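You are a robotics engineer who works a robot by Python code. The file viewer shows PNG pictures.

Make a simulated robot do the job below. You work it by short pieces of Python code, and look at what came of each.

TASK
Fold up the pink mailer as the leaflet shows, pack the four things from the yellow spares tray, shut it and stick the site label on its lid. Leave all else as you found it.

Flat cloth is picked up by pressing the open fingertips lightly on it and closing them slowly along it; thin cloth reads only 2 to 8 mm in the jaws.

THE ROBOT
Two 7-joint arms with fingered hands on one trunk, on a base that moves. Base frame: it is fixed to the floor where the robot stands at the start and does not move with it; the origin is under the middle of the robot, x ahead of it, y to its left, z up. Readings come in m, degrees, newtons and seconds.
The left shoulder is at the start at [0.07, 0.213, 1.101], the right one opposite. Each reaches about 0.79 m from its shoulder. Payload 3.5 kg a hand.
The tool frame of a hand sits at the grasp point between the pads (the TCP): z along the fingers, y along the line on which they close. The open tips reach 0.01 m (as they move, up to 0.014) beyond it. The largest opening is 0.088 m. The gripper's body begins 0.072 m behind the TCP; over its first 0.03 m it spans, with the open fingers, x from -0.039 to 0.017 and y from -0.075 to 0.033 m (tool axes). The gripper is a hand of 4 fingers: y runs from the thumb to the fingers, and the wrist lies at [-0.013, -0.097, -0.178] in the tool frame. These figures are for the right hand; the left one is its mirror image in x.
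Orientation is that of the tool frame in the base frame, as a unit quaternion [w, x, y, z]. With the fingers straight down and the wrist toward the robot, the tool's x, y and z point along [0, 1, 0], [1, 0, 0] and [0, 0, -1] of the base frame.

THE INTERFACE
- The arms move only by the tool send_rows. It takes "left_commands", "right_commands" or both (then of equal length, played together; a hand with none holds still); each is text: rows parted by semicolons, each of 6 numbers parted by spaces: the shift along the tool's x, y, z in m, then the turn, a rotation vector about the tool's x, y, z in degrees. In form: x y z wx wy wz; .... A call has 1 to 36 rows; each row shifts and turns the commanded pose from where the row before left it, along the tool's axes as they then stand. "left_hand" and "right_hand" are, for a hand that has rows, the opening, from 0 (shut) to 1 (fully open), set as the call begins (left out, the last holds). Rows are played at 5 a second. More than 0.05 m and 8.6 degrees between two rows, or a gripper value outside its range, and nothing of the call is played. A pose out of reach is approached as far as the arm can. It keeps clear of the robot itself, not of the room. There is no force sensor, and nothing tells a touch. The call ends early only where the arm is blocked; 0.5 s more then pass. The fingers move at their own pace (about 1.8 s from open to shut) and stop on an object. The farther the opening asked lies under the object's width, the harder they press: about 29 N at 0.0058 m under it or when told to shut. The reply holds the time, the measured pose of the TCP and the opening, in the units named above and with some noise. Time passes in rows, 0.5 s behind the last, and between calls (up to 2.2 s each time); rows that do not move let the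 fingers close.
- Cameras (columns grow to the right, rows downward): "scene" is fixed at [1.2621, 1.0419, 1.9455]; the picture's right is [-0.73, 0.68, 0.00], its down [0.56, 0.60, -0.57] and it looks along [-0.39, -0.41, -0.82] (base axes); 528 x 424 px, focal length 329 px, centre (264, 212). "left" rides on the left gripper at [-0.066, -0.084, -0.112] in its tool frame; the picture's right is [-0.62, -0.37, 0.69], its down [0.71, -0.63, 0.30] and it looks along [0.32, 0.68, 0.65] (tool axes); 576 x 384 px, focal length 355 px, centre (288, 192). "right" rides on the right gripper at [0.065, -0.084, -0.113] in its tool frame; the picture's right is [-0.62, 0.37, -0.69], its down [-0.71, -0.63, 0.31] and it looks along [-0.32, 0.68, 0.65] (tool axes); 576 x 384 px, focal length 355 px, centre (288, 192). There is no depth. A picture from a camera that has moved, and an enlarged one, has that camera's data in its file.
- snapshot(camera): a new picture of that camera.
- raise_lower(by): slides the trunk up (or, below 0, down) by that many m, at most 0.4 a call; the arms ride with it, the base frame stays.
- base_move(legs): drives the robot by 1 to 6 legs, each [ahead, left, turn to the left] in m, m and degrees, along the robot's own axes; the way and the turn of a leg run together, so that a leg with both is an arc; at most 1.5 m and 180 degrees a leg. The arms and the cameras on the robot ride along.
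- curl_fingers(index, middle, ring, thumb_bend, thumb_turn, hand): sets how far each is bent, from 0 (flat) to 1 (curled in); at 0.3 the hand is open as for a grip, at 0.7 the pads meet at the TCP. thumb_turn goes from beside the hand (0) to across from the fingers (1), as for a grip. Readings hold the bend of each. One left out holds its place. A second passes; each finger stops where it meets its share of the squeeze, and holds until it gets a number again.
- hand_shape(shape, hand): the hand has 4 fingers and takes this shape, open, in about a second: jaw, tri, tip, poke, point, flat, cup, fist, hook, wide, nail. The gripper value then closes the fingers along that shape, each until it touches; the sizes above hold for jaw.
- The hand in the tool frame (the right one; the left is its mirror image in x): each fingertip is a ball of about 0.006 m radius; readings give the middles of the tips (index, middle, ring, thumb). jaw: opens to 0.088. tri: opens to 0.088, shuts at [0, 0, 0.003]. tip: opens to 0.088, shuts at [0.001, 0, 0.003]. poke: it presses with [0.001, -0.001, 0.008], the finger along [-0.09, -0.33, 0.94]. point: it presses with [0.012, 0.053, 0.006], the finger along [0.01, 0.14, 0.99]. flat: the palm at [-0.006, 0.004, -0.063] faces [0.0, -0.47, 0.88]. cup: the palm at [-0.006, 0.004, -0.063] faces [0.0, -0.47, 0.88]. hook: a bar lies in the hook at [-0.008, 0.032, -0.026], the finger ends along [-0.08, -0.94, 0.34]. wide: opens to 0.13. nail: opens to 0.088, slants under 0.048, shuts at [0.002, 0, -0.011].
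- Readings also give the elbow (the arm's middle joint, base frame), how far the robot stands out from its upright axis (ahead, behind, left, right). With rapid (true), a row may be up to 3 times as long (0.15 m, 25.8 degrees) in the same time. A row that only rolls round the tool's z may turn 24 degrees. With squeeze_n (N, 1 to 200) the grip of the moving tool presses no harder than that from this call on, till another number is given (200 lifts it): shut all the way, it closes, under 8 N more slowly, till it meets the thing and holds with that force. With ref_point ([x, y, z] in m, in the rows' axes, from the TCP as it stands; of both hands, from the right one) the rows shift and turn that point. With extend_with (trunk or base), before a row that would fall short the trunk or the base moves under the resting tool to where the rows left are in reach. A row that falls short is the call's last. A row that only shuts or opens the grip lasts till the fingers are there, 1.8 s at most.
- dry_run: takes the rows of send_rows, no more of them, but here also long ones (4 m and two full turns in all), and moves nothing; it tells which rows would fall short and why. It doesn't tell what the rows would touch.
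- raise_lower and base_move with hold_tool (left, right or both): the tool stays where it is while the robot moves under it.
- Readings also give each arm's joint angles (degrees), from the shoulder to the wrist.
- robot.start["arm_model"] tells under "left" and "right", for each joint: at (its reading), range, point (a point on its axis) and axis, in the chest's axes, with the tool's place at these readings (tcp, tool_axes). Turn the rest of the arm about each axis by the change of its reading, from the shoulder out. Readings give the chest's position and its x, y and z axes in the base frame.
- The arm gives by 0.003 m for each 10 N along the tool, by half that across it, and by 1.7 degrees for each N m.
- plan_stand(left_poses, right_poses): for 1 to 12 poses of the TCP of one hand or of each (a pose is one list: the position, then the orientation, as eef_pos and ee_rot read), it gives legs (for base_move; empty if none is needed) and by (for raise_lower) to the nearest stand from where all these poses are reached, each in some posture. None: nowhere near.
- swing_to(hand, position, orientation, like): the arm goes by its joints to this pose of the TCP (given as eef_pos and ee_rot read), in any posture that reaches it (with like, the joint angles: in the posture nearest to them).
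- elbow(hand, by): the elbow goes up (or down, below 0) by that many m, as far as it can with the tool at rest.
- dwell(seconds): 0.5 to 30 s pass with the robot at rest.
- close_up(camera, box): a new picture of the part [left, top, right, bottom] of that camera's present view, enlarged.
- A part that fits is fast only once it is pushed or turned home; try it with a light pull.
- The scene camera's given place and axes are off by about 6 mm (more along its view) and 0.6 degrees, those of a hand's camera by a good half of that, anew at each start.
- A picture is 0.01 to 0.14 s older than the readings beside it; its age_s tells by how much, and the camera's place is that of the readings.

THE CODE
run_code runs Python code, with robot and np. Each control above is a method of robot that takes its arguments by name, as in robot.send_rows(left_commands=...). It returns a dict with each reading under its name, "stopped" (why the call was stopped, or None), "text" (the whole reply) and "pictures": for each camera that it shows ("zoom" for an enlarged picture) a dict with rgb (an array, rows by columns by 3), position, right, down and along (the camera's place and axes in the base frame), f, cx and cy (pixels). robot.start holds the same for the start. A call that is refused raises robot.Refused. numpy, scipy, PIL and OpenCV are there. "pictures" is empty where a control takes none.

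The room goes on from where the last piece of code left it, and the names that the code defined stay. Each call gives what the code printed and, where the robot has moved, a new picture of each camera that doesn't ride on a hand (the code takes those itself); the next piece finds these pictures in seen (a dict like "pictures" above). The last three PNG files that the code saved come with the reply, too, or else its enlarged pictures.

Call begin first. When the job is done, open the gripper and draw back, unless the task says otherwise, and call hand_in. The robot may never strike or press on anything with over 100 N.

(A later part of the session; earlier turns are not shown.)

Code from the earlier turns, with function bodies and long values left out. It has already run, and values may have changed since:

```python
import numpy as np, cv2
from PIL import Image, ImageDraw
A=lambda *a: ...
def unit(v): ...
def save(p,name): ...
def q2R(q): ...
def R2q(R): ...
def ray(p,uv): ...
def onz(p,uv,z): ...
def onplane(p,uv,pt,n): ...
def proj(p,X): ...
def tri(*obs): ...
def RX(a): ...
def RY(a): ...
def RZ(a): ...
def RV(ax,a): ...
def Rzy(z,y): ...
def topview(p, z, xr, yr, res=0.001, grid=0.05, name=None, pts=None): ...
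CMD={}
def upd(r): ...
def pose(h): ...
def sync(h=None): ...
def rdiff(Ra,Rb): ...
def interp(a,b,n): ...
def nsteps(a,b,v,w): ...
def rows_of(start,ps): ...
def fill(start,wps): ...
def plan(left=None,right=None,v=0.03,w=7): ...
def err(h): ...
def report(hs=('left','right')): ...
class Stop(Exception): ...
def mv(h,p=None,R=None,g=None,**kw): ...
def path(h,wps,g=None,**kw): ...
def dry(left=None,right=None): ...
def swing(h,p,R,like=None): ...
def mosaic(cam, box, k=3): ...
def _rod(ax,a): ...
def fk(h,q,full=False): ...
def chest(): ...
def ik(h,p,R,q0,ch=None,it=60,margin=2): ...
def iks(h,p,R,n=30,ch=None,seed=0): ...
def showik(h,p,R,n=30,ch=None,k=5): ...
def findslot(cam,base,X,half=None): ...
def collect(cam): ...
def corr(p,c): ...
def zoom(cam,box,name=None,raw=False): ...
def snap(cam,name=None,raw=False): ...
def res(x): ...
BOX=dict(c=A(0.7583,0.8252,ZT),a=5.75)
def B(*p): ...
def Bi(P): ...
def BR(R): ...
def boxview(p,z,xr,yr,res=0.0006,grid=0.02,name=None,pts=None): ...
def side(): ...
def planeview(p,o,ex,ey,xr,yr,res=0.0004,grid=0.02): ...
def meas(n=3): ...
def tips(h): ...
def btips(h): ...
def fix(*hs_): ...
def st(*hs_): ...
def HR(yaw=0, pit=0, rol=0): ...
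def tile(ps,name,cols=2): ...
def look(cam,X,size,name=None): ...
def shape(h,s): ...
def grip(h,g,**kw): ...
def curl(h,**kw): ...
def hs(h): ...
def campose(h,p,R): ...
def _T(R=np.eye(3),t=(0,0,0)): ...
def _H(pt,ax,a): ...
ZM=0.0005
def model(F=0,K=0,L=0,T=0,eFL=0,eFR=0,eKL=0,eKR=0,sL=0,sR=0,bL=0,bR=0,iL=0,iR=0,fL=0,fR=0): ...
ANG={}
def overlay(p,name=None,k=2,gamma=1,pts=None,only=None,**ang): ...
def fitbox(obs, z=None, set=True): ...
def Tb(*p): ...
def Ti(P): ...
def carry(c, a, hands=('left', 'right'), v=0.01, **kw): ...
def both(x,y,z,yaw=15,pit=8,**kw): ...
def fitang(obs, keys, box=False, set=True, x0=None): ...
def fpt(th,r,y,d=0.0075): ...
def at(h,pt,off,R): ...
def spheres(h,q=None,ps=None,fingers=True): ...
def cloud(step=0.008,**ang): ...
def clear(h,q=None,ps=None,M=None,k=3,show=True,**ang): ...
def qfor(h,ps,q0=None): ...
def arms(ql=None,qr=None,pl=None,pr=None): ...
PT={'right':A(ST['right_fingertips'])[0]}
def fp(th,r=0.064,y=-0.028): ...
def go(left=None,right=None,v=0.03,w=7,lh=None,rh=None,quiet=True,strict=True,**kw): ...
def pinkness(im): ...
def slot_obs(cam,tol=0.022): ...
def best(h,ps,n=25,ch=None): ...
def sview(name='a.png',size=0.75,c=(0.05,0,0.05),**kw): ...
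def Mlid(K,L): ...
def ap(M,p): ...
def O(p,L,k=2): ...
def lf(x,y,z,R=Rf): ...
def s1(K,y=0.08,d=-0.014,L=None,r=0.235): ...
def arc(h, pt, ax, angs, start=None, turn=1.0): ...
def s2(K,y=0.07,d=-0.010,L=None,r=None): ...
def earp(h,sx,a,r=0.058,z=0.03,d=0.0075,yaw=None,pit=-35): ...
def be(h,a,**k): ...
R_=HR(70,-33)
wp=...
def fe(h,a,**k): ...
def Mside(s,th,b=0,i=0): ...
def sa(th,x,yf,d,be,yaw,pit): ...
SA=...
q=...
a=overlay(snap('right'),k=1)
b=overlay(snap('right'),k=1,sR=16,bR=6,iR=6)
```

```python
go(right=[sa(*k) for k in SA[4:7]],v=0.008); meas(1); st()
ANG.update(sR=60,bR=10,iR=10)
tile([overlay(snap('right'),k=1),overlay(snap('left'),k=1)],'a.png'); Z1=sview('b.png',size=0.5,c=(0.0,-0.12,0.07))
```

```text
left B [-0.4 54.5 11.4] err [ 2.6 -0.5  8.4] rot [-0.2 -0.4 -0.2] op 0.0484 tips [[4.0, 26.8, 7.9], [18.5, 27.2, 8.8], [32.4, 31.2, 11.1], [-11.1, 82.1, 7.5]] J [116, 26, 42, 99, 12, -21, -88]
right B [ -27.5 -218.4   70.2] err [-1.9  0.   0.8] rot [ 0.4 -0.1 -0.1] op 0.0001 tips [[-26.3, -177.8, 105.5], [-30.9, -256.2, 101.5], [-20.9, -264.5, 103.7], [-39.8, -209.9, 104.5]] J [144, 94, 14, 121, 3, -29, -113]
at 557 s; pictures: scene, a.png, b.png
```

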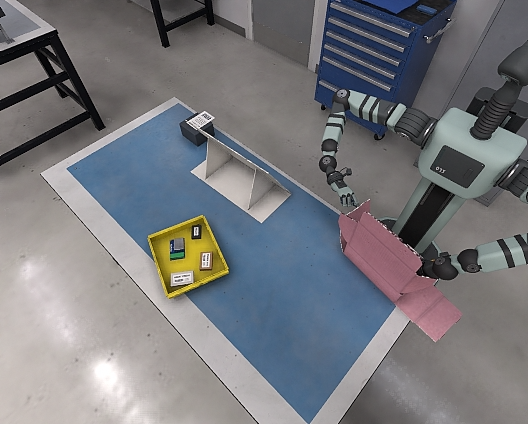

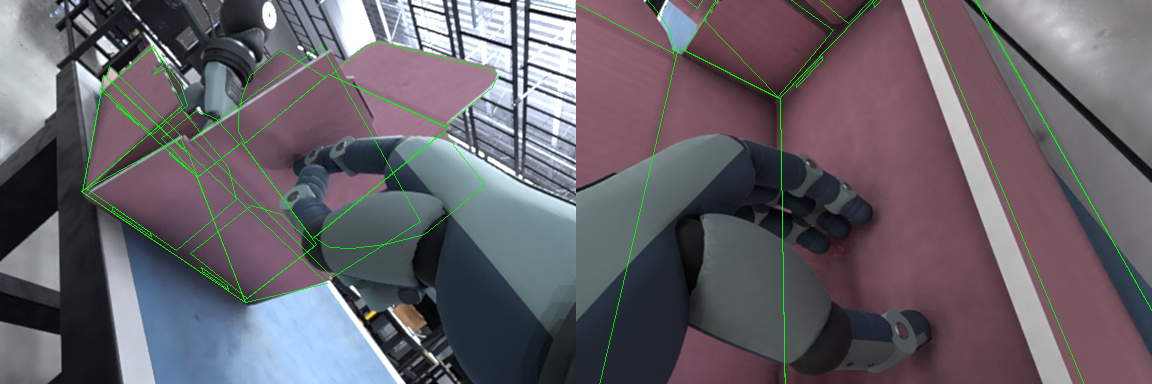

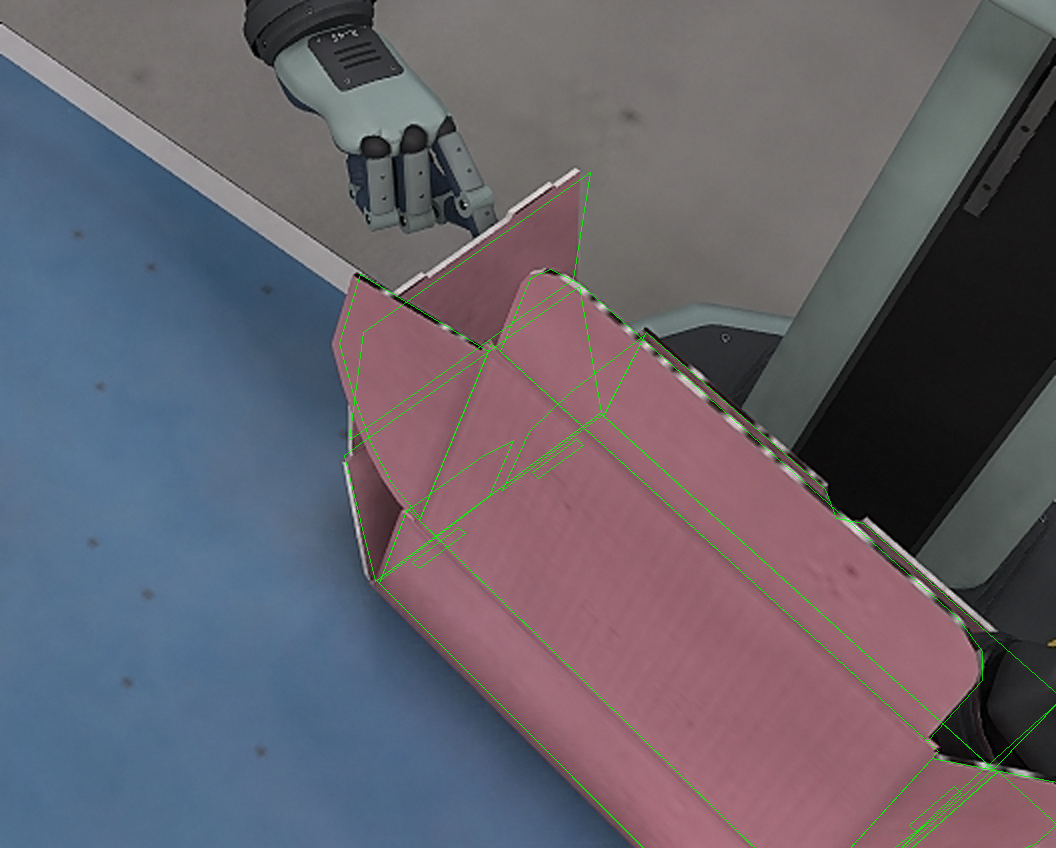

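```python
go(right=[sa(*k) for k in SA[7:]]+[sa(90,-0.012,0.262,-0.0085,45,80,-22),sa(90,-0.012,0.262,-0.0085,60,80,-15)],v=0.008); meas(1); st()
ANG.update(sR=90,bR=30,iR=30)
PR=snap('right'); PL=snap('left')
tile([overlay(PR),overlay(PL)],'a.png',1); Z1=sview('b.png',size=0.4,c=(0.0,-0.1,0.07))
```

```text
left B [-0.4 54.7 11.4] err [ 2.6 -0.3  8.4] rot [-0.1 -0.5  0. ] op 0.0484 tips [[4.6, 25.8, 6.9], [18.6, 27.5, 8.8], [32.5, 31.5, 11.1], [-11.2, 82.3, 7.5]] J [116, 26, 42, 99, 12, -21, -88]
right B [ -10.1 -127.7  107.4] err [-1.  -0.2  2.2] rot [ 0.4 -0.4 -0.3] op 0.0001 tips [[-13.2, -73.5, 124.2], [-5.3, -147.6, 152.1], [6.0, -153.0, 156.3], [-20.9, -106.1, 136.0]] J [140, 50, 27, 120, 3, -18, -85]
at 561 s; pictures: scene, a.png, b.png
```

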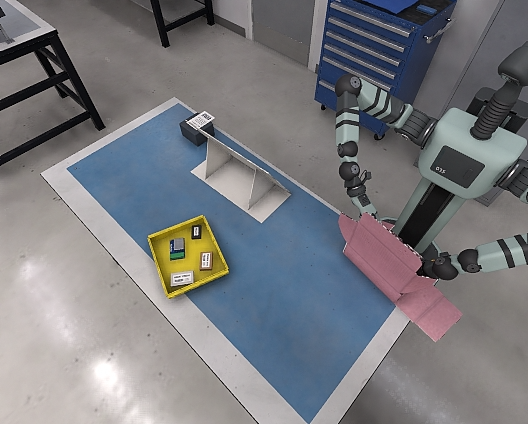

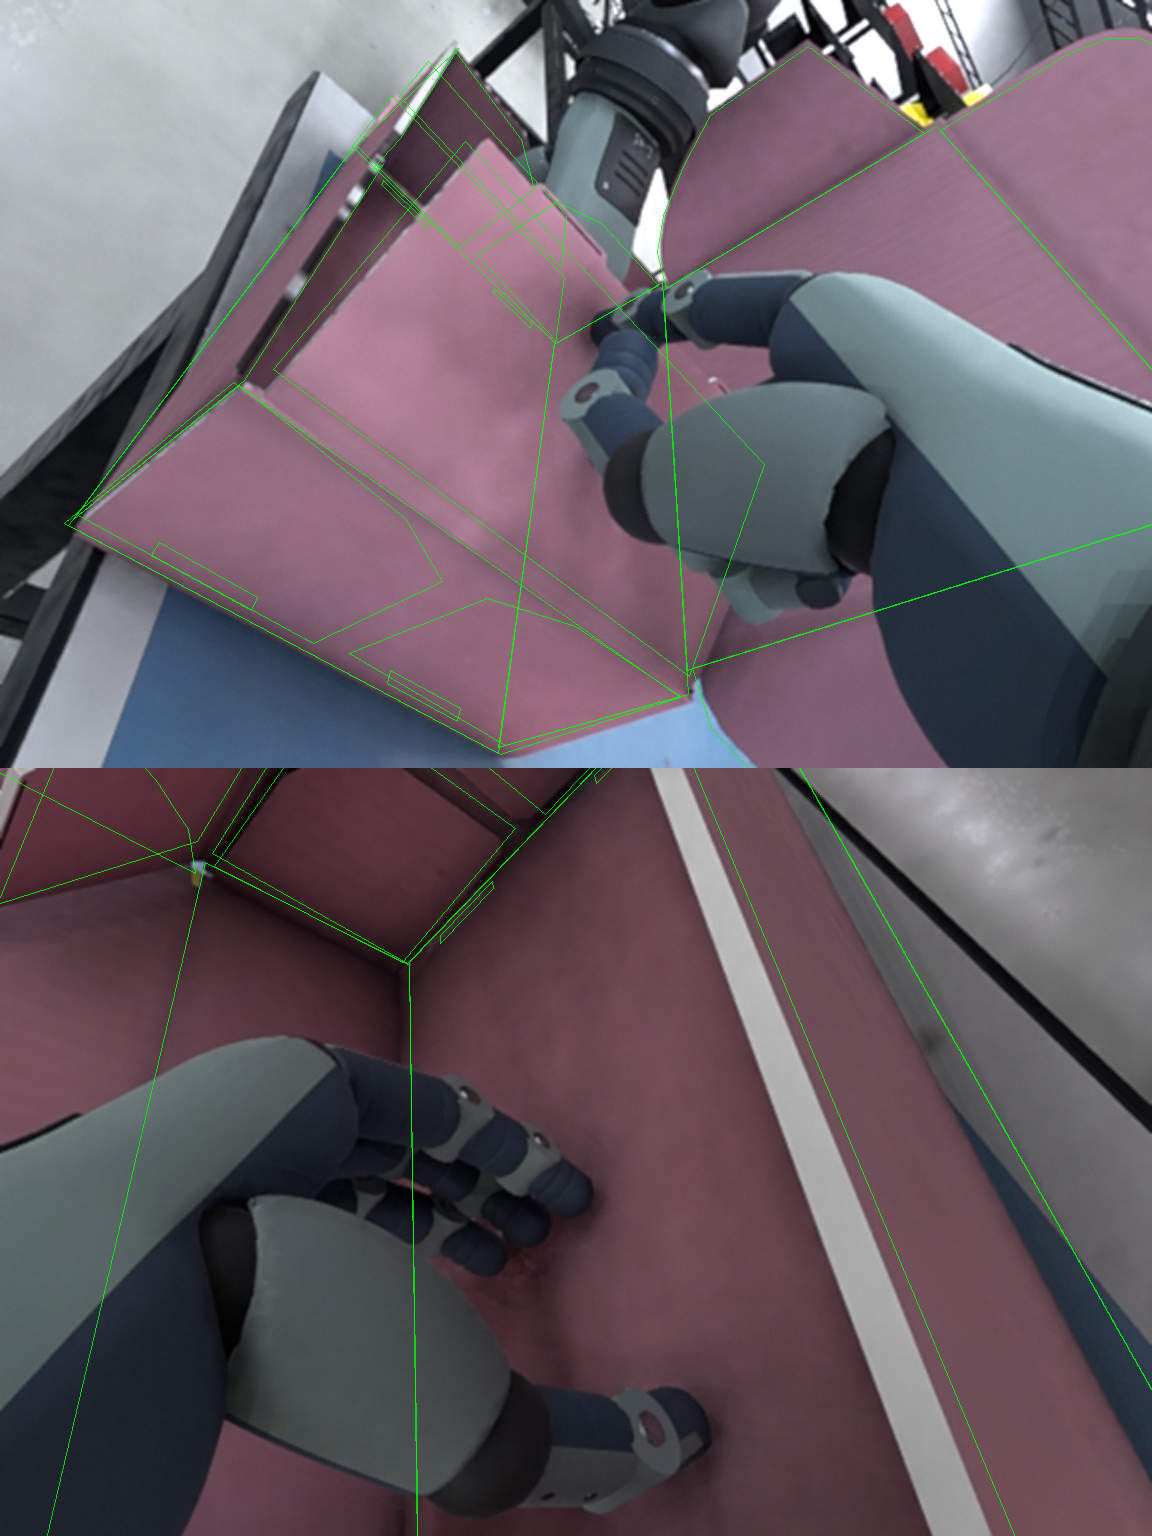

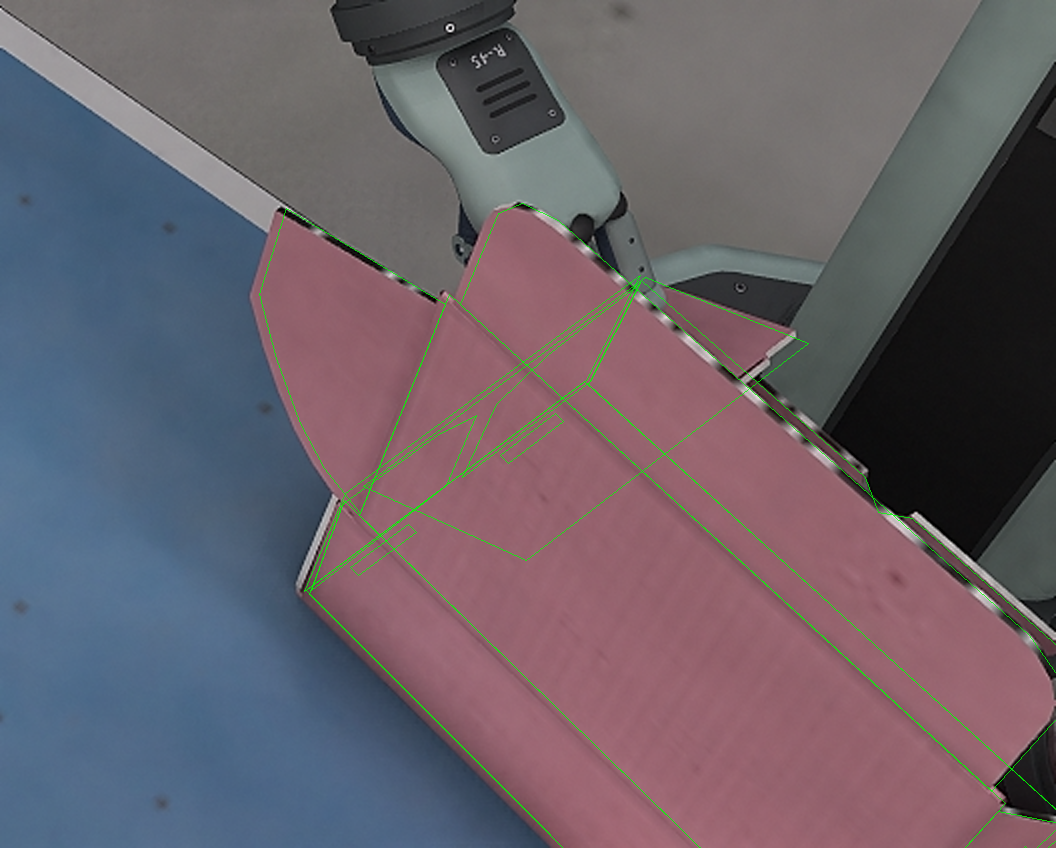

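```python
go(right=[sa(90,-0.01,0.26,-0.0085,75,80,-8),sa(90,-0.01,0.26,-0.0085,90,80,0),sa(90,-0.01,0.26,-0.0085,105,80,5)],v=0.008); meas(1); st()
ANG.update(sR=90,bR=52,iR=52)
PR=snap('right'); PL=snap('left')
tile([overlay(PR),overlay(PL)],'a.png',1); Z1=sview('b.png',size=0.4,c=(0.0,-0.1,0.07)); look('right',B(-0.078,-0.122,0.078),0.05,'c.png')
```

```text
left B [-0.6 55.1 11.4] err [2.4 0.1 8.4] rot [-0.2 -0.5 -0.1] op 0.0484 tips [[4.4, 26.2, 7.0], [18.4, 27.8, 8.8], [32.3, 31.8, 11.1], [-11.3, 82.7, 7.4]] J [116, 26, 42, 99, 12, -21, -88]
right B [  -7.9 -118.5   84.6] err [-0.5 -1.5  3.2] rot [ 0.4 -0.2 -0.1] op 0.0806 tips [[-10.3, -66.6, 78.9], [0.0, -122.3, 133.1], [11.6, -126.1, 138.0], [-17.1, -88.4, 104.9]] J [139, 31, 30, 115, 13, -20, -74]
at 563 s; pictures: scene, a.png, b.png, c.png
```

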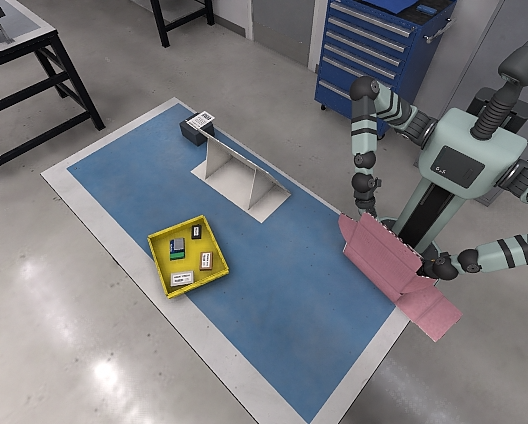

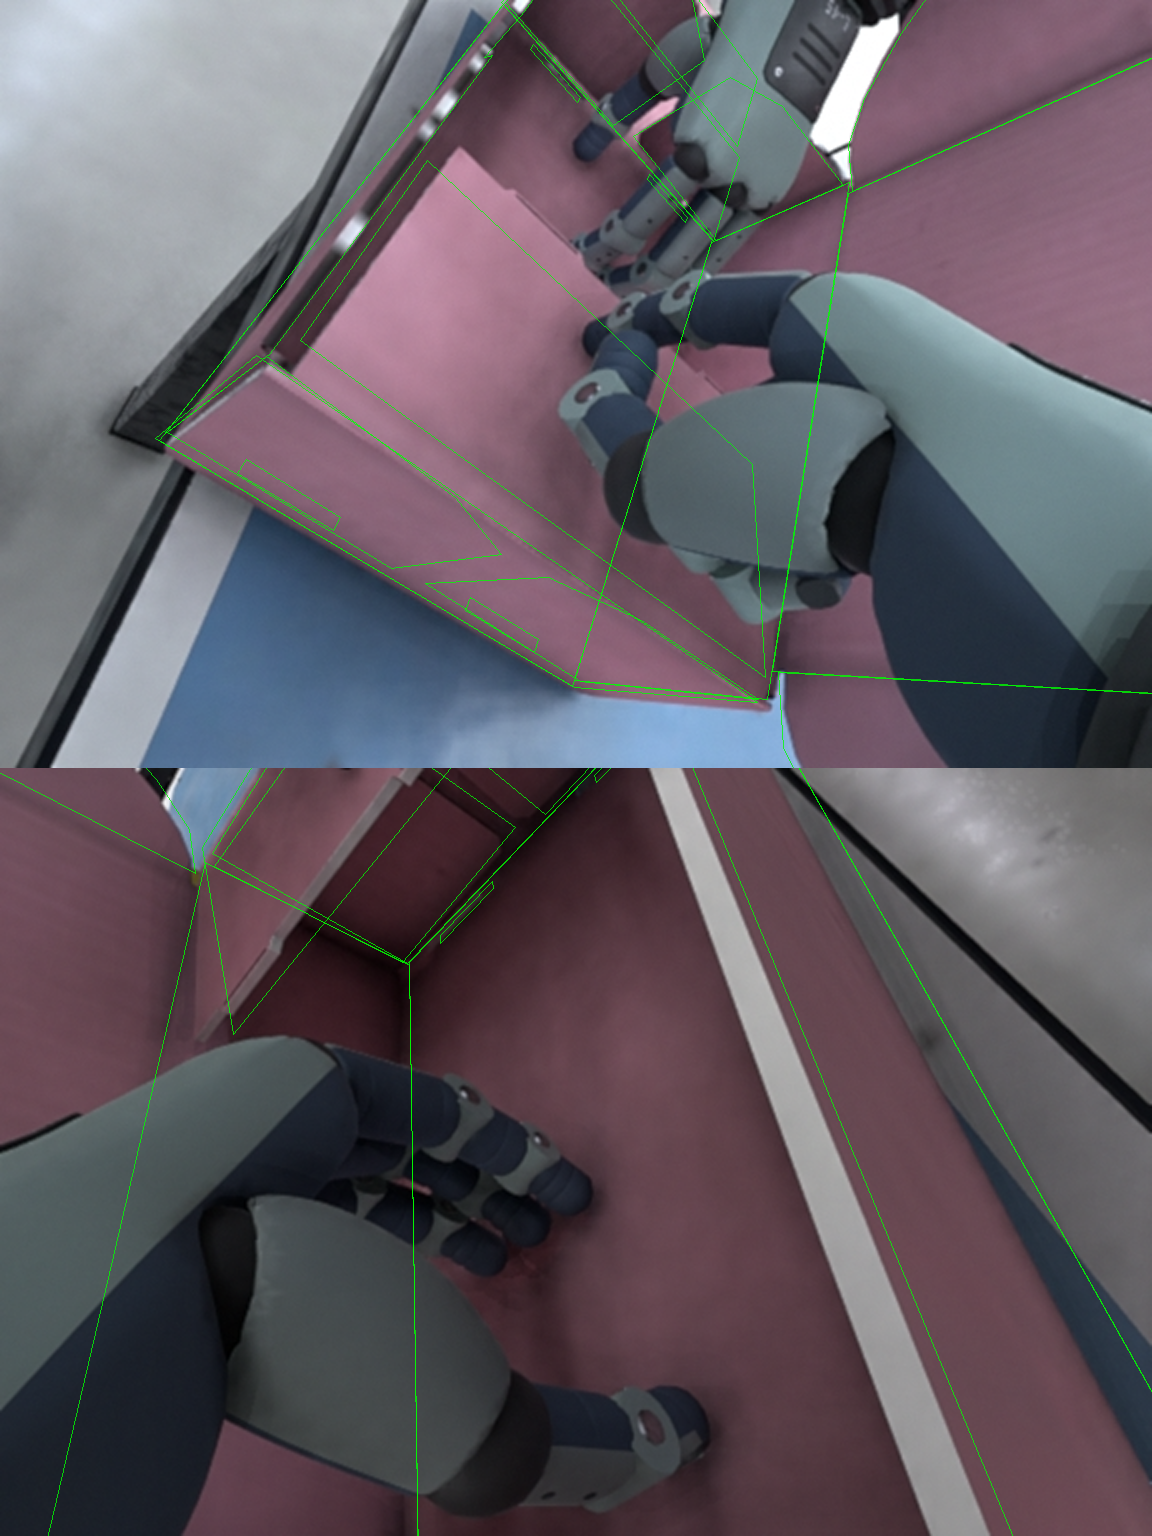

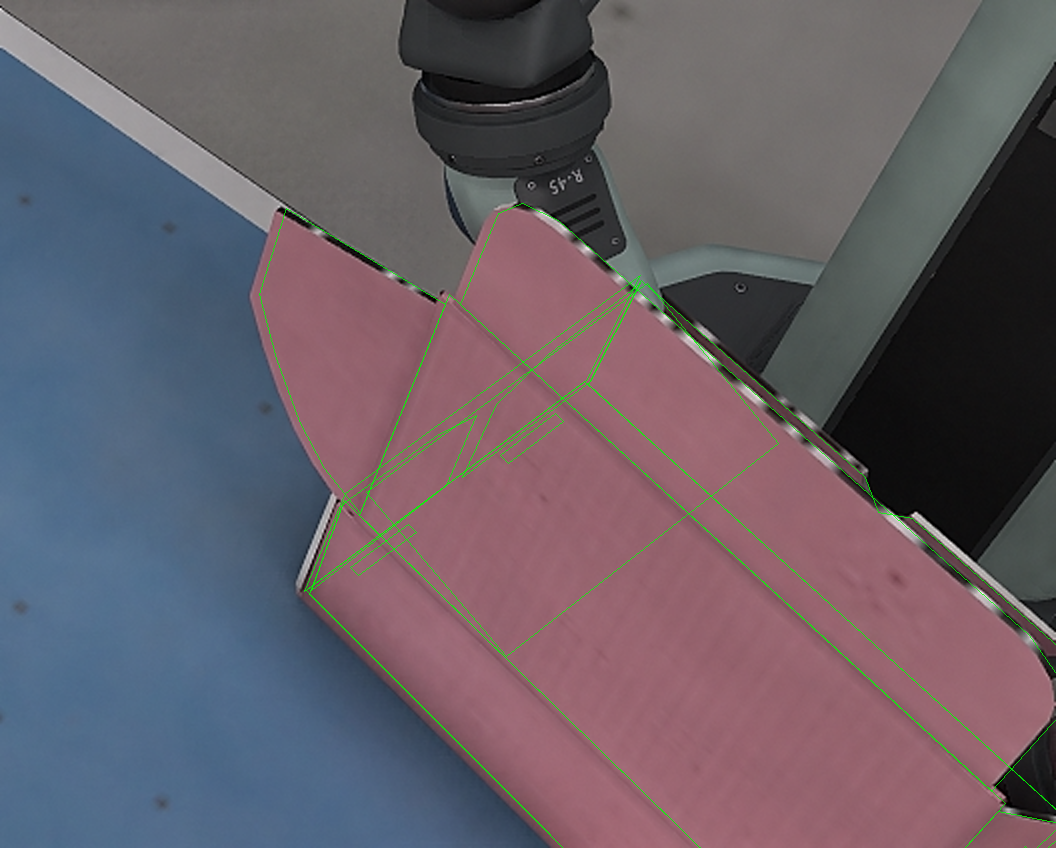

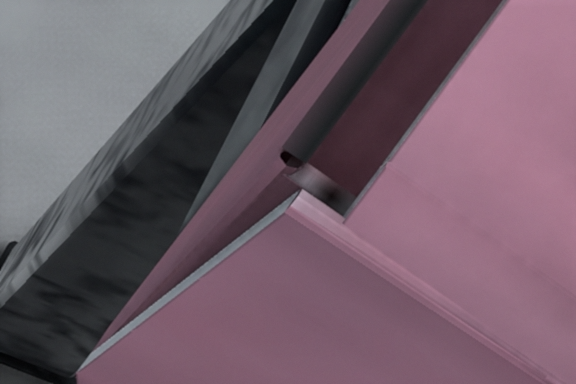

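```python
go(right=[sa(90,-0.01,0.26,-0.0085,85,80,-2),sa(90,-0.01,0.26,-0.0085,65,80,-12),sa(78,-0.01,0.26,-0.0085,55,80,-20),sa(62,-0.01,0.26,-0.0085,42,80,-28),sa(55,-0.01,0.26,-0.02,25,80,-33)],v=0.01); meas(1)
go(right=[(CMD['right'][0]+RZ(BOX['a'])@A(-0.01,-0.035,0.0),None)])
shape('right','jaw'); grip('right',1.0); meas(2); st(); hs('right')
ANG.update(sR=60,bR=40,iR=0)
PR=snap('right'); overlay(PR,'a.png'); Z1=sview('b.png',size=0.4,c=(0.0,-0.1,0.07))
```

```text
left B [-0.4 54.3 11.4] err [ 2.6 -0.7  8.4] rot [-0.3 -0.5  0. ] op 0.0488 tips [[4.7, 25.4, 7.1], [18.6, 27.1, 8.9], [32.6, 31.1, 11.2], [-11.2, 81.9, 7.4]] J [115, 26, 43, 99, 13, -20, -89]
right B [ -18.7 -280.4   91.1] err [-2.8 -1.4  1.3] rot [ 0.1 -0.1 -0. ] op 0.0876 tips [[-16.1, -237.1, 116.3], [-2.8, -239.0, 115.9], [11.5, -243.4, 118.0], [-26.1, -321.0, 62.9]] J [164, 98, 15, 110, 39, -43, -122]
right jaw 0.0876 [0.3, 0.3, 0.3, 0.33, 0.97] [[5.0, 49.9, 2.4], [-8.5, 50.0, 3.0], [-23.3, 49.6, 0.2], [0.2, -50.0, 1.1]]
at 571 s; pictures: scene, a.png, b.png
```

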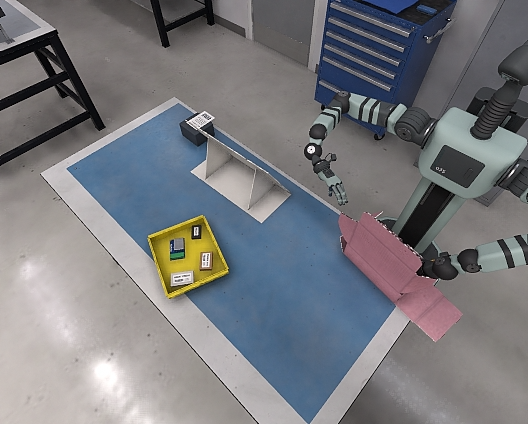

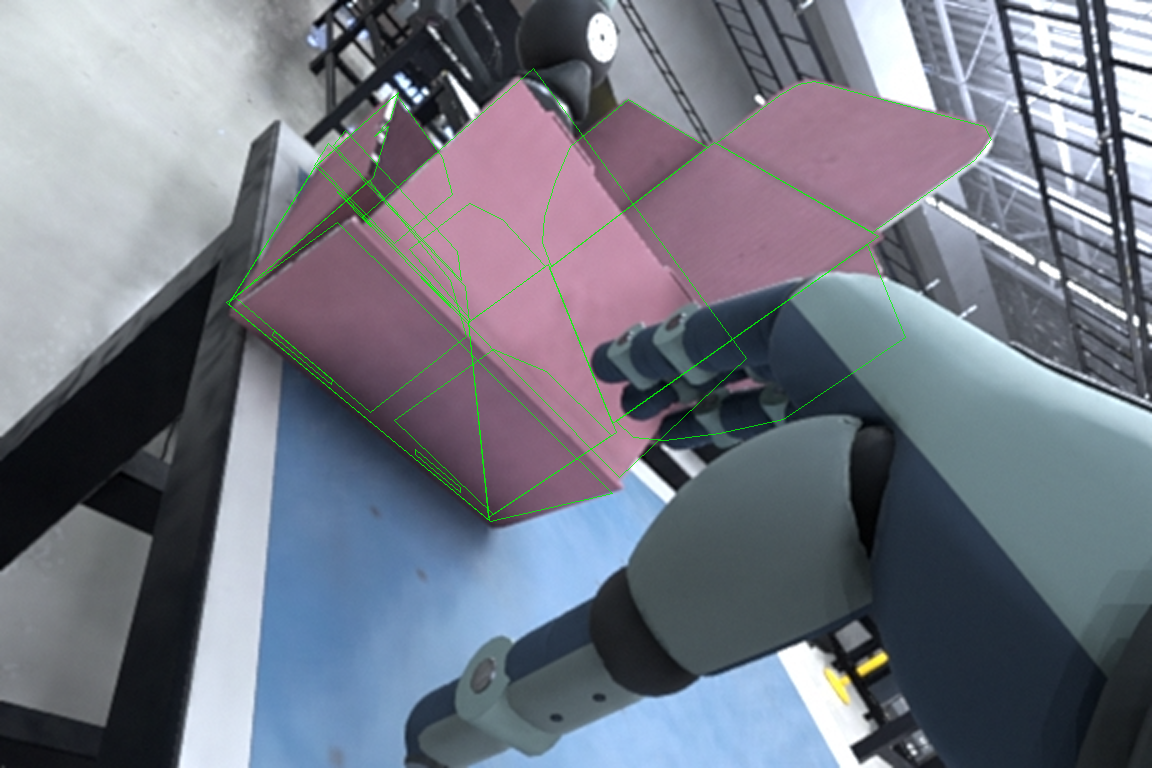

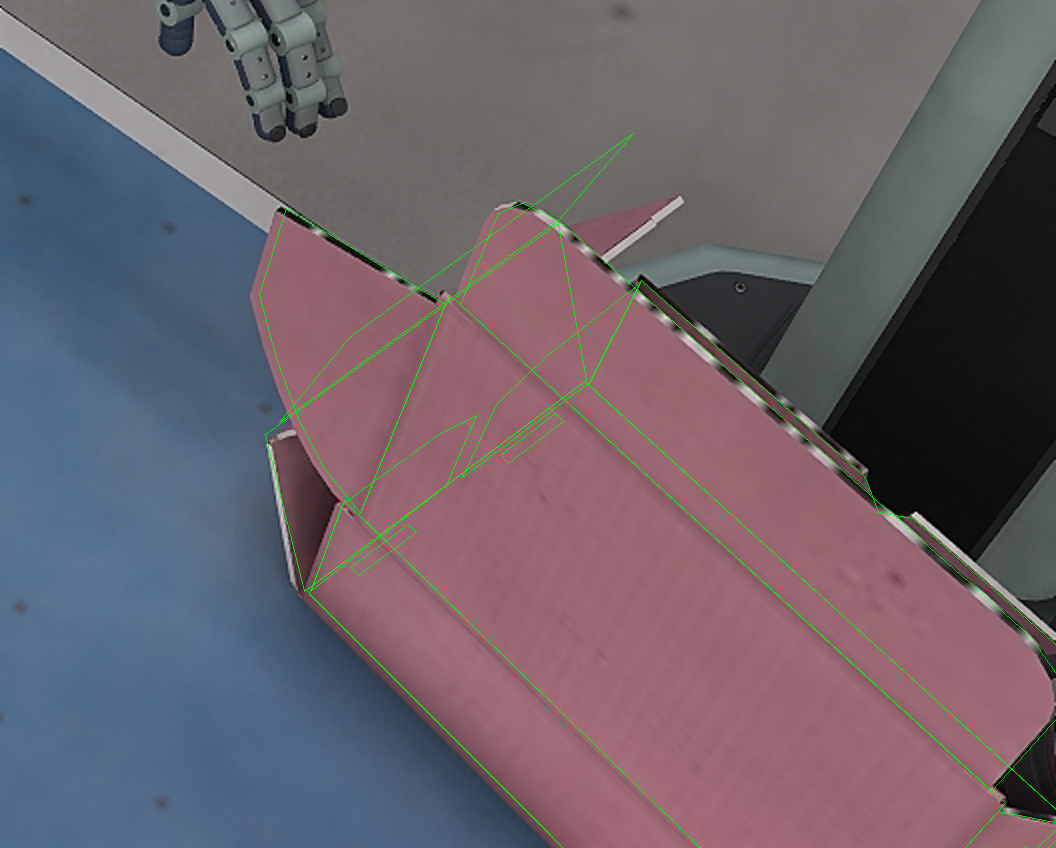

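```python
lib17=r'''
def Mside(s,th,b=0,i=0):
    MS=_H((0,s*.122,ZM),(s,0,0),th); MB=MS@_H((0,s*.2,ZM),(s,0,0),b); return MS,MB@_H((0,s*.207,ZM),(s,0,0),i)
def bi(be): b=min(0.8*be,90); return b,be-b
def rollpose(h,th,be,yf=0.25,zt=0.036,x=-0.006,yaw=88,d=0.0075,gap=0,fixed=None):
    s=1 if h=='left' else -1
    F=ap(Mside(s,th,*bi(be))[1],(x,s*yf,-d)); T=A(x,s*(0.131+gap),zt) if fixed is None else F+A(0,s*fixed[0],fixed[1])
    v=F-T; pit=-np.degrees(np.arctan2(v[2],-s*v[1])); R=HR(-s*yaw,pit)
    return (B((F+T)/2)-R@A(0,0,0.002),R),float(np.clip((np.linalg.norm(v)-0.012)/0.088,0,1)),pit
'''
open('lib.py','a').write(lib17); exec(lib17)
fx=(0.058,-0.052)
wp=[rollpose('right',58,50,d=0.025,fixed=fx)[0],rollpose('right',62,58,fixed=fx)[0],rollpose('right',75,68,fixed=fx)[0],rollpose('right',88,78,fixed=fx)[0]]
ps,g,pit=rollpose('right',90,90); print(g,pit)
q=None
for w in wp+[rollpose('right',90,b)[0] for b in(90,120,150,180)]:
    q=qfor('right',w,q); print(np.round(q),end=' '); clear('right',q,w,sR=90,bR=90,iR=90); arms(None,q,None,w)
go(right=wp[:1],rh=g,v=0.015); fix('right')
go(right=wp[1:]+[ps],v=0.008); meas(1); st()
for be in (100,110,120):
    ps,g,pit=rollpose('right',90,be); go(right=[ps],rh=g,v=0.004,w=3)
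meas(1); st()
ANG.update(sR=90,bR=90,iR=30)
tile([overlay(snap('right')),overlay(snap('left'))],'a.png',1)
```

```text
0.7594264310614627 -41.91777037006939
[126.  70.  23. 107. -20. -47. -99.] right [('palm', 'fR', 73), ('J6', 'LEAFLET', 100), ('thenar', 'table', 109)]
arms 252 ('palm', 'palm')
[121.  66.  26. 108. -23. -41. -98.] right [('palm', 'fR', 59), ('palm', 'sR', 98), ('thenar', 'fR', 98)]
arms 220 ('palm', 'palm')
[116.  61.  29. 109. -26. -35. -97.] right [('palm', 'fR', 56), ('thenar', 'sR', 69), ('palm', 'sR', 74)]
arms 187 ('palm', 'palm')
[111.  56.  32. 109. -28. -30. -97.] right [('thenar', 'sR', 37), ('thenar', 'iR', 43), ('thenar', 'eFR', 44)]
arms 155 ('palm', 'palm')
[108.  54.  33. 108. -30. -29. -98.] right [('thenar', 'sR', 27), ('palm', 'sR', 32), ('thenar', 'eFR', 33)]
arms 146 ('palm', 'palm')
[120.  48.  29. 111. -15. -23. -96.] right [('thenar', 'sR', 20), ('palm', 'sR', 23), ('thenar', 'iR', 27)]
arms 126 ('palm', 'palm')
[126.  40.  27. 112.  -3. -21. -91.] right [('thenar', 'sR', 16), ('palm', 'sR', 18), ('palm', 'iR', 20)]
arms 113 ('palm', 'palm')
[131.  32.  27. 111.   5. -21. -86.] right [('palm', 'sR', 15), ('thenar', 'sR', 16), ('palm', 'iR', 16)]
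arms 106 ('palm', 'palm')
left B [-0.4 54.4 11.4] err [ 2.6 -0.6  8.4] rot [-0.2 -0.5 -0.1] op 0.049 tips [[4.6, 25.5, 7.0], [18.5, 27.1, 8.8], [32.5, 31.1, 11.1], [-11.1, 82.0, 7.4]] J [116, 27, 43, 99, 13, -21, -89]
right B [  -5.6 -104.4   64.1] err [ 0.5 -1.4  0.3] rot [ 0.1 -0.2 -0.5] op 0.0659 tips [[-8.9, -73.0, 88.3], [4.7, -73.2, 88.0], [18.4, -74.6, 90.9], [-6.3, -132.6, 36.1]] J [110, 55, 32, 108, -30, -29, -98]
left B [-0.4 54.5 11.4] err [ 2.6 -0.5  8.4] rot [-0.2 -0.5 -0.1] op 0.049 tips [[4.6, 25.6, 7.0], [18.5, 27.2, 8.8], [32.5, 31.2, 11.1], [-11.1, 82.1, 7.4]] J [116, 27, 43, 99, 13, -21, -89]
right B [  -5.1 -104.3   52.7] err [ 1.  -1.   0.9] rot [-0.1 -0.2 -0.4] op 0.0508 tips [[-7.8, -75.2, 63.1], [4.7, -75.6, 64.4], [18.9, -77.9, 65.9], [-5.8, -131.0, 36.2]] J [121, 48, 28, 112, -15, -23, -95]
at 582 s; pictures: scene, a.png
```

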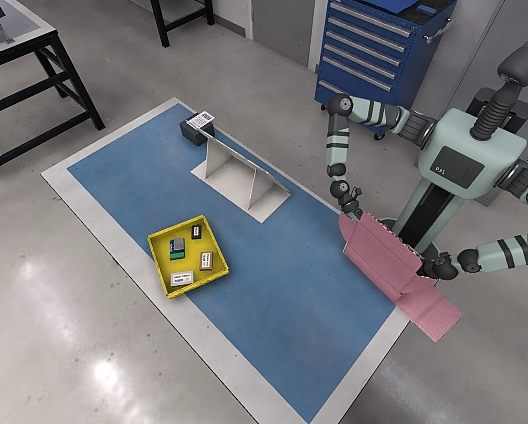

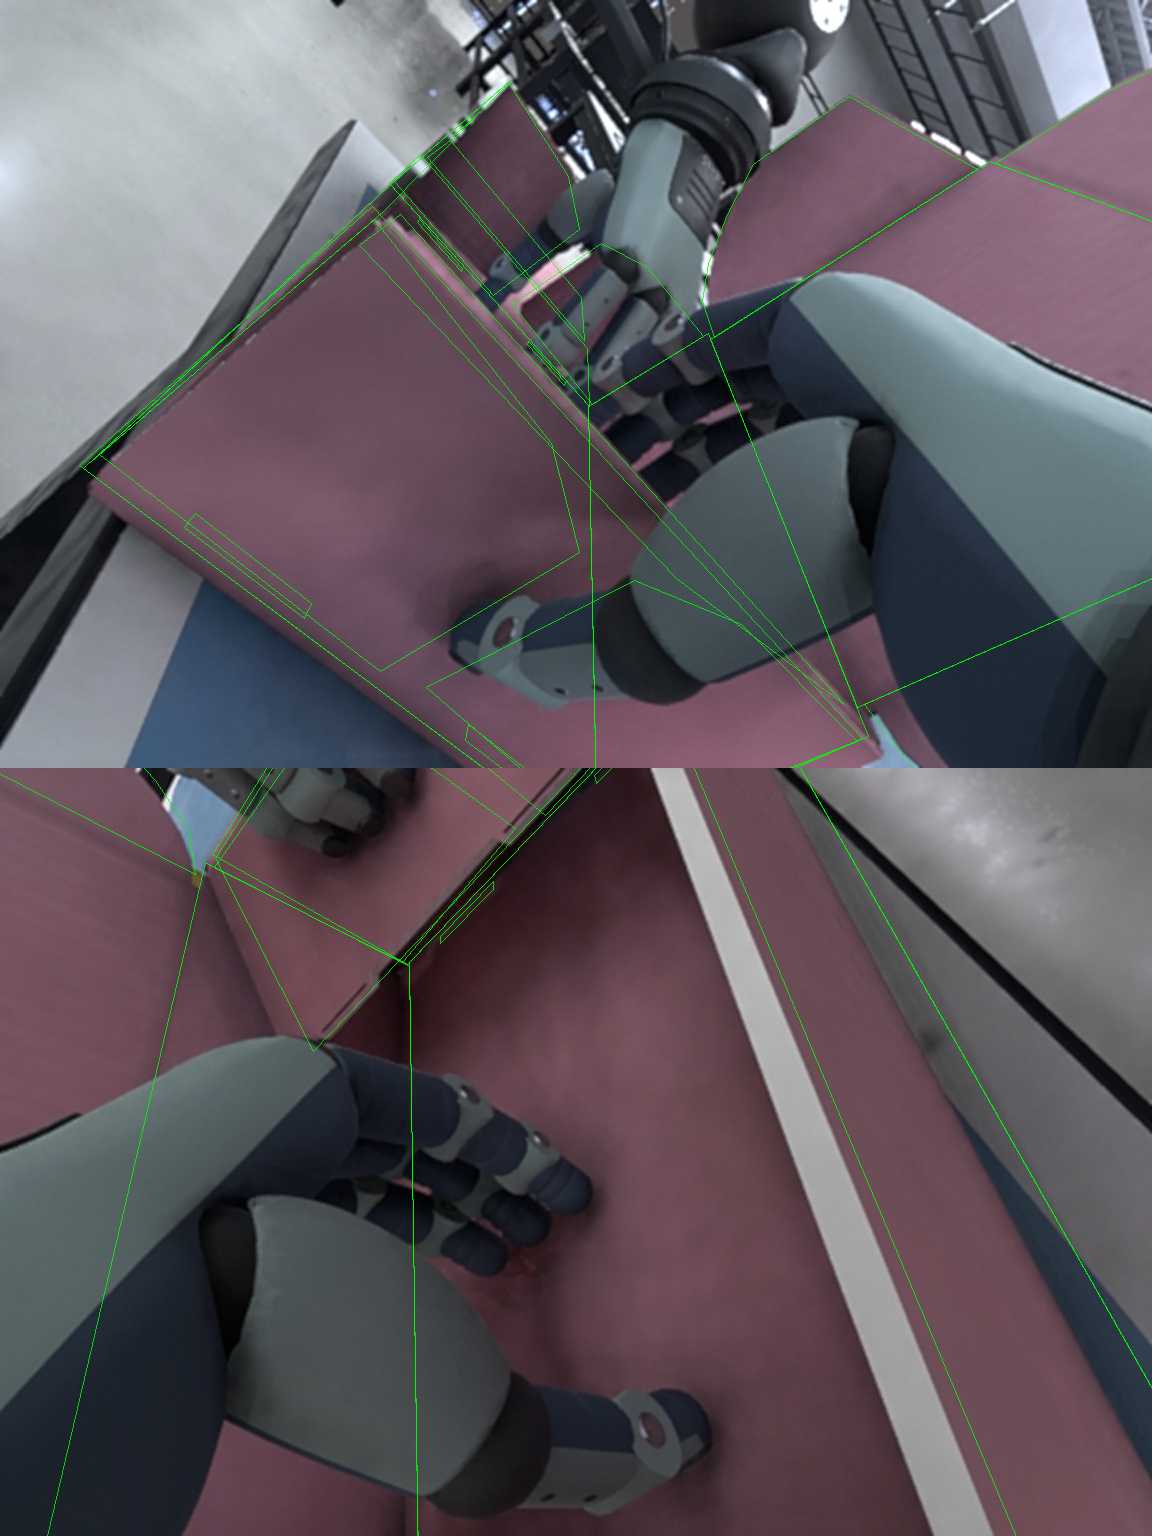

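```python
for be in (130,140,150,160):
    ps,g,pit=rollpose('right',90,be); go(right=[ps],rh=g,v=0.004,w=3)
meas(1); st()
ANG.update(sR=90,bR=90,iR=70)
def bright(p,g=0.6):
    im=np.asarray(p['rgb'] if isinstance(p,dict) else p); return (255*(im/255.)**g).astype(np.uint8)
tile([overlay(snap('right')),overlay(snap('left'),gamma=0.6)],'a.png',1)
Image.fromarray(bright(look('left',B(0.02,-0.1,0.01),0.16))).resize((1152,768),Image.BICUBIC).save('b.png')
```

```text
left B [-2.1 54.5 11.1] err [ 0.9 -0.5  8.1] rot [-0.2 -0.5 -0.1] op 0.0492 tips [[2.9, 25.5, 6.7], [16.8, 27.2, 8.5], [30.8, 31.2, 10.8], [-12.0, 83.1, 8.3]] J [115, 26, 43, 99, 13, -20, -89]
right B [  -3.7 -112.2   42.9] err [ 2.3 -0.   2.5] rot [ 0.3  0.4 -0.4] op 0.0249 tips [[-7.2, -93.5, 42.0], [5.4, -94.0, 42.3], [19.7, -93.3, 45.0], [-4.5, -131.4, 38.6]] J [129, 38, 28, 112, 0, -21, -89]
at 586 s; pictures: scene, a.png, b.png
```

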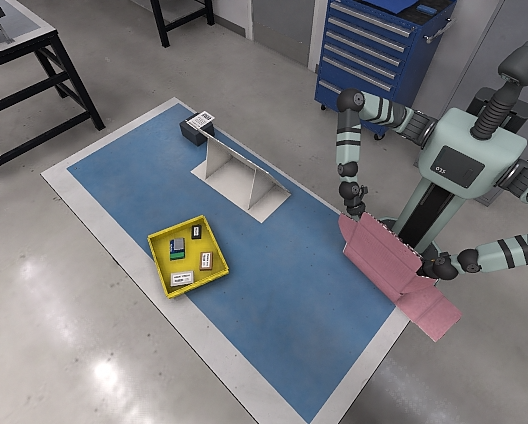

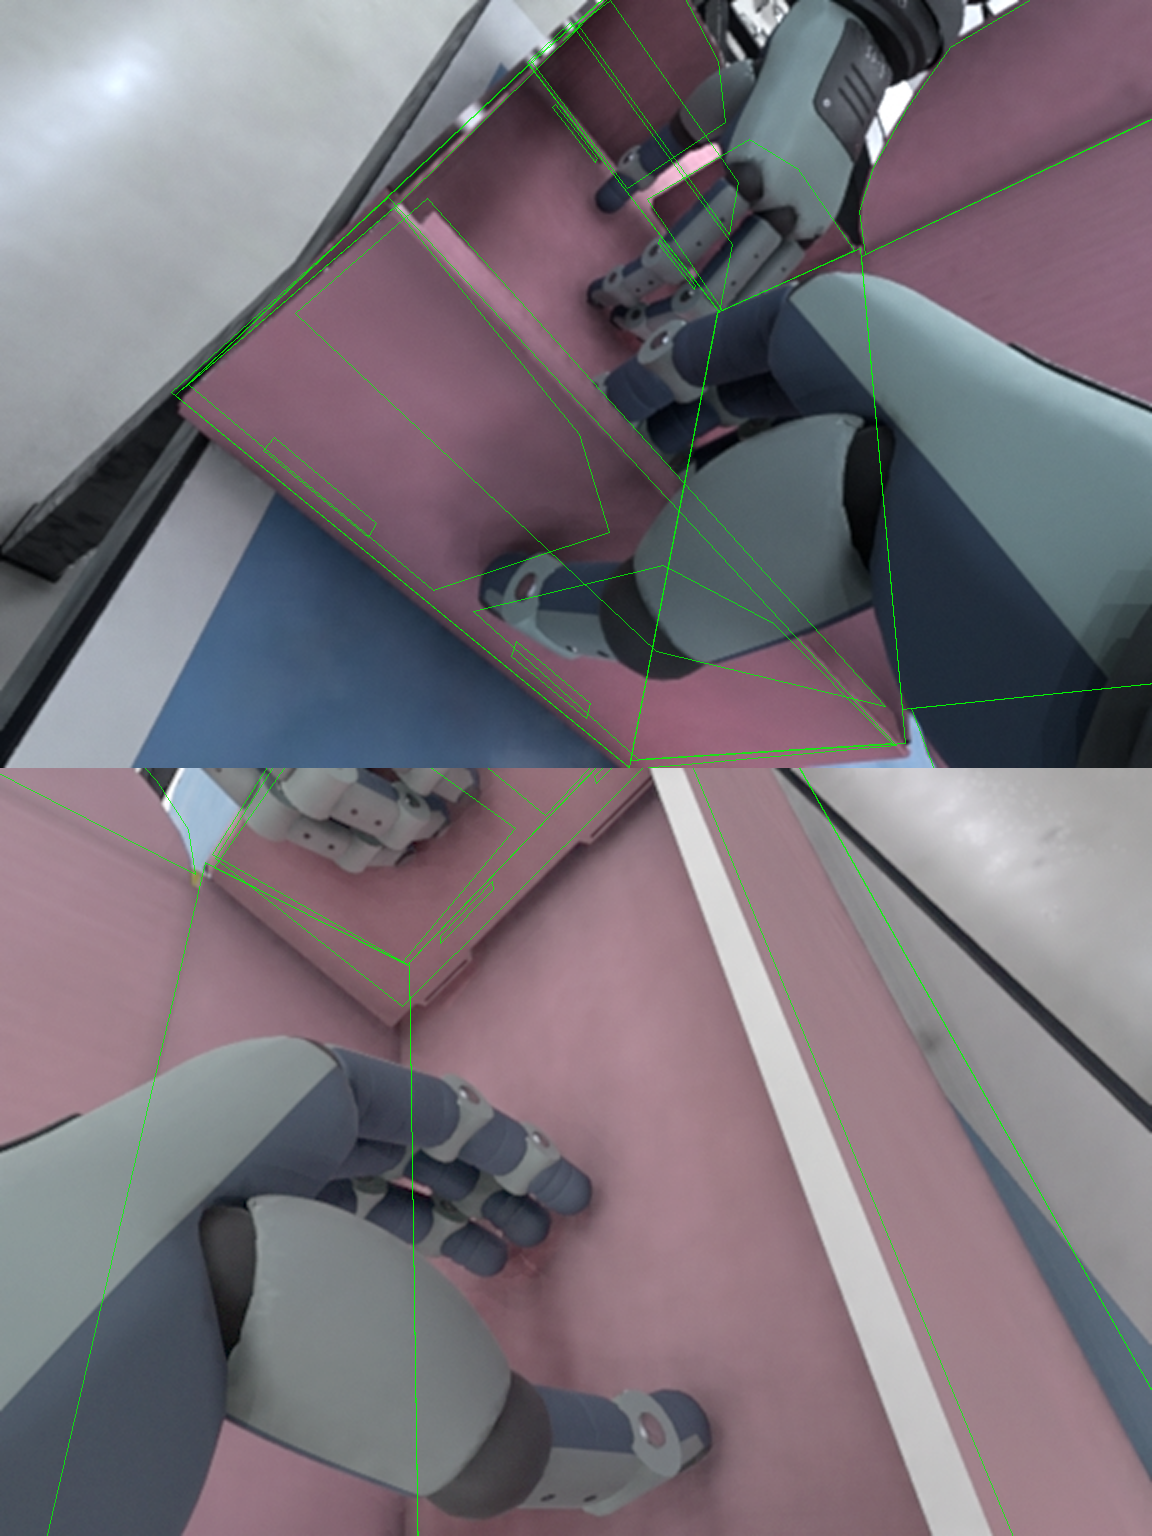

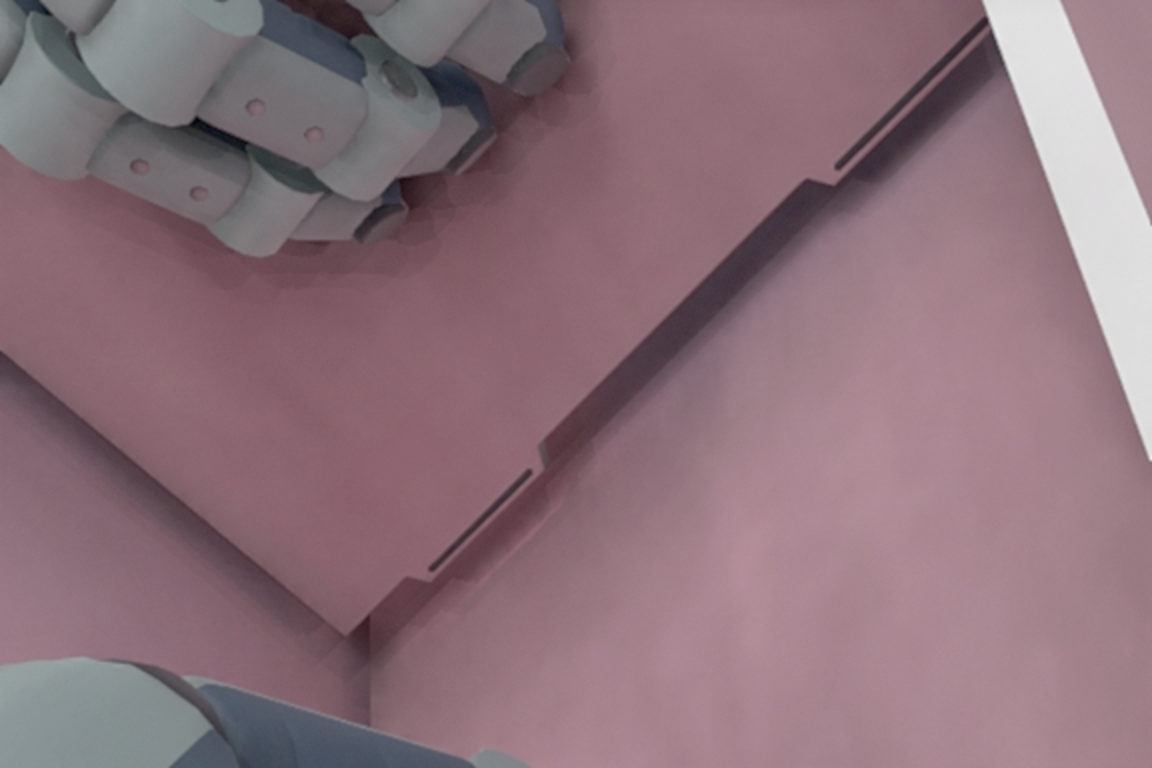

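```python
for be in (168,176):
    ps,g,pit=rollpose('right',90,be); go(right=[ps],rh=g,v=0.004,w=3)
meas(1); st(); a=bright(look('left',B(0.02,-0.11,0.01),0.16))
ps,g,pit=rollpose('right',90,180,zt=0.035); go(right=[ps],rh=0.0,v=0.004,w=3,squeeze_n=30); meas(2); st()
ANG.update(sR=90,bR=90,iR=90)
b=bright(look('left',B(0.02,-0.11,0.01),0.16))
tile([cv2.resize(x,None,fx=2,fy=2,interpolation=cv2.INTER_CUBIC) for x in(a,b)],'b.png',1); overlay(snap('right'),'a.png')
```

```text
left B [-1.1 54.4 11.1] err [ 1.9 -0.6  8.1] rot [-0.2 -0.5 -0.1] op 0.0492 tips [[4.5, 24.3, 7.3], [17.9, 27.1, 8.5], [31.8, 31.1, 10.8], [-11.0, 83.0, 8.3]] J [115, 26, 43, 99, 13, -20, -89]
right B [  -3.9 -116.    42. ] err [2.1 1.5 3.9] rot [ 0.4 -0.2 -0.1] op 0.0178 tips [[-8.7, -101.7, 38.9], [5.6, -101.1, 39.4], [18.9, -101.6, 42.0], [-4.0, -130.9, 39.9]] J [131, 33, 27, 112, 4, -21, -86]
left B [-1.2 54.4 11.1] err [ 1.8 -0.6  8.1] rot [-0.2 -0.5 -0.1] op 0.0492 tips [[4.4, 24.2, 7.3], [17.8, 27.1, 8.5], [31.7, 31.1, 10.8], [-11.1, 83.0, 8.3]] J [115, 26, 43, 99, 13, -20, -89]
right B [  -3.5 -116.4   41.1] err [2.5 2.7 3.9] rot [ 0.7 -0.3  0.1] op 0.0156 tips [[-8.8, -102.4, 38.8], [5.0, -101.2, 38.6], [19.3, -101.9, 41.4], [-4.9, -129.3, 38.8]] J [130, 34, 27, 112, 4, -21, -87]
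at 590 s; pictures: scene, b.png, a.png
```

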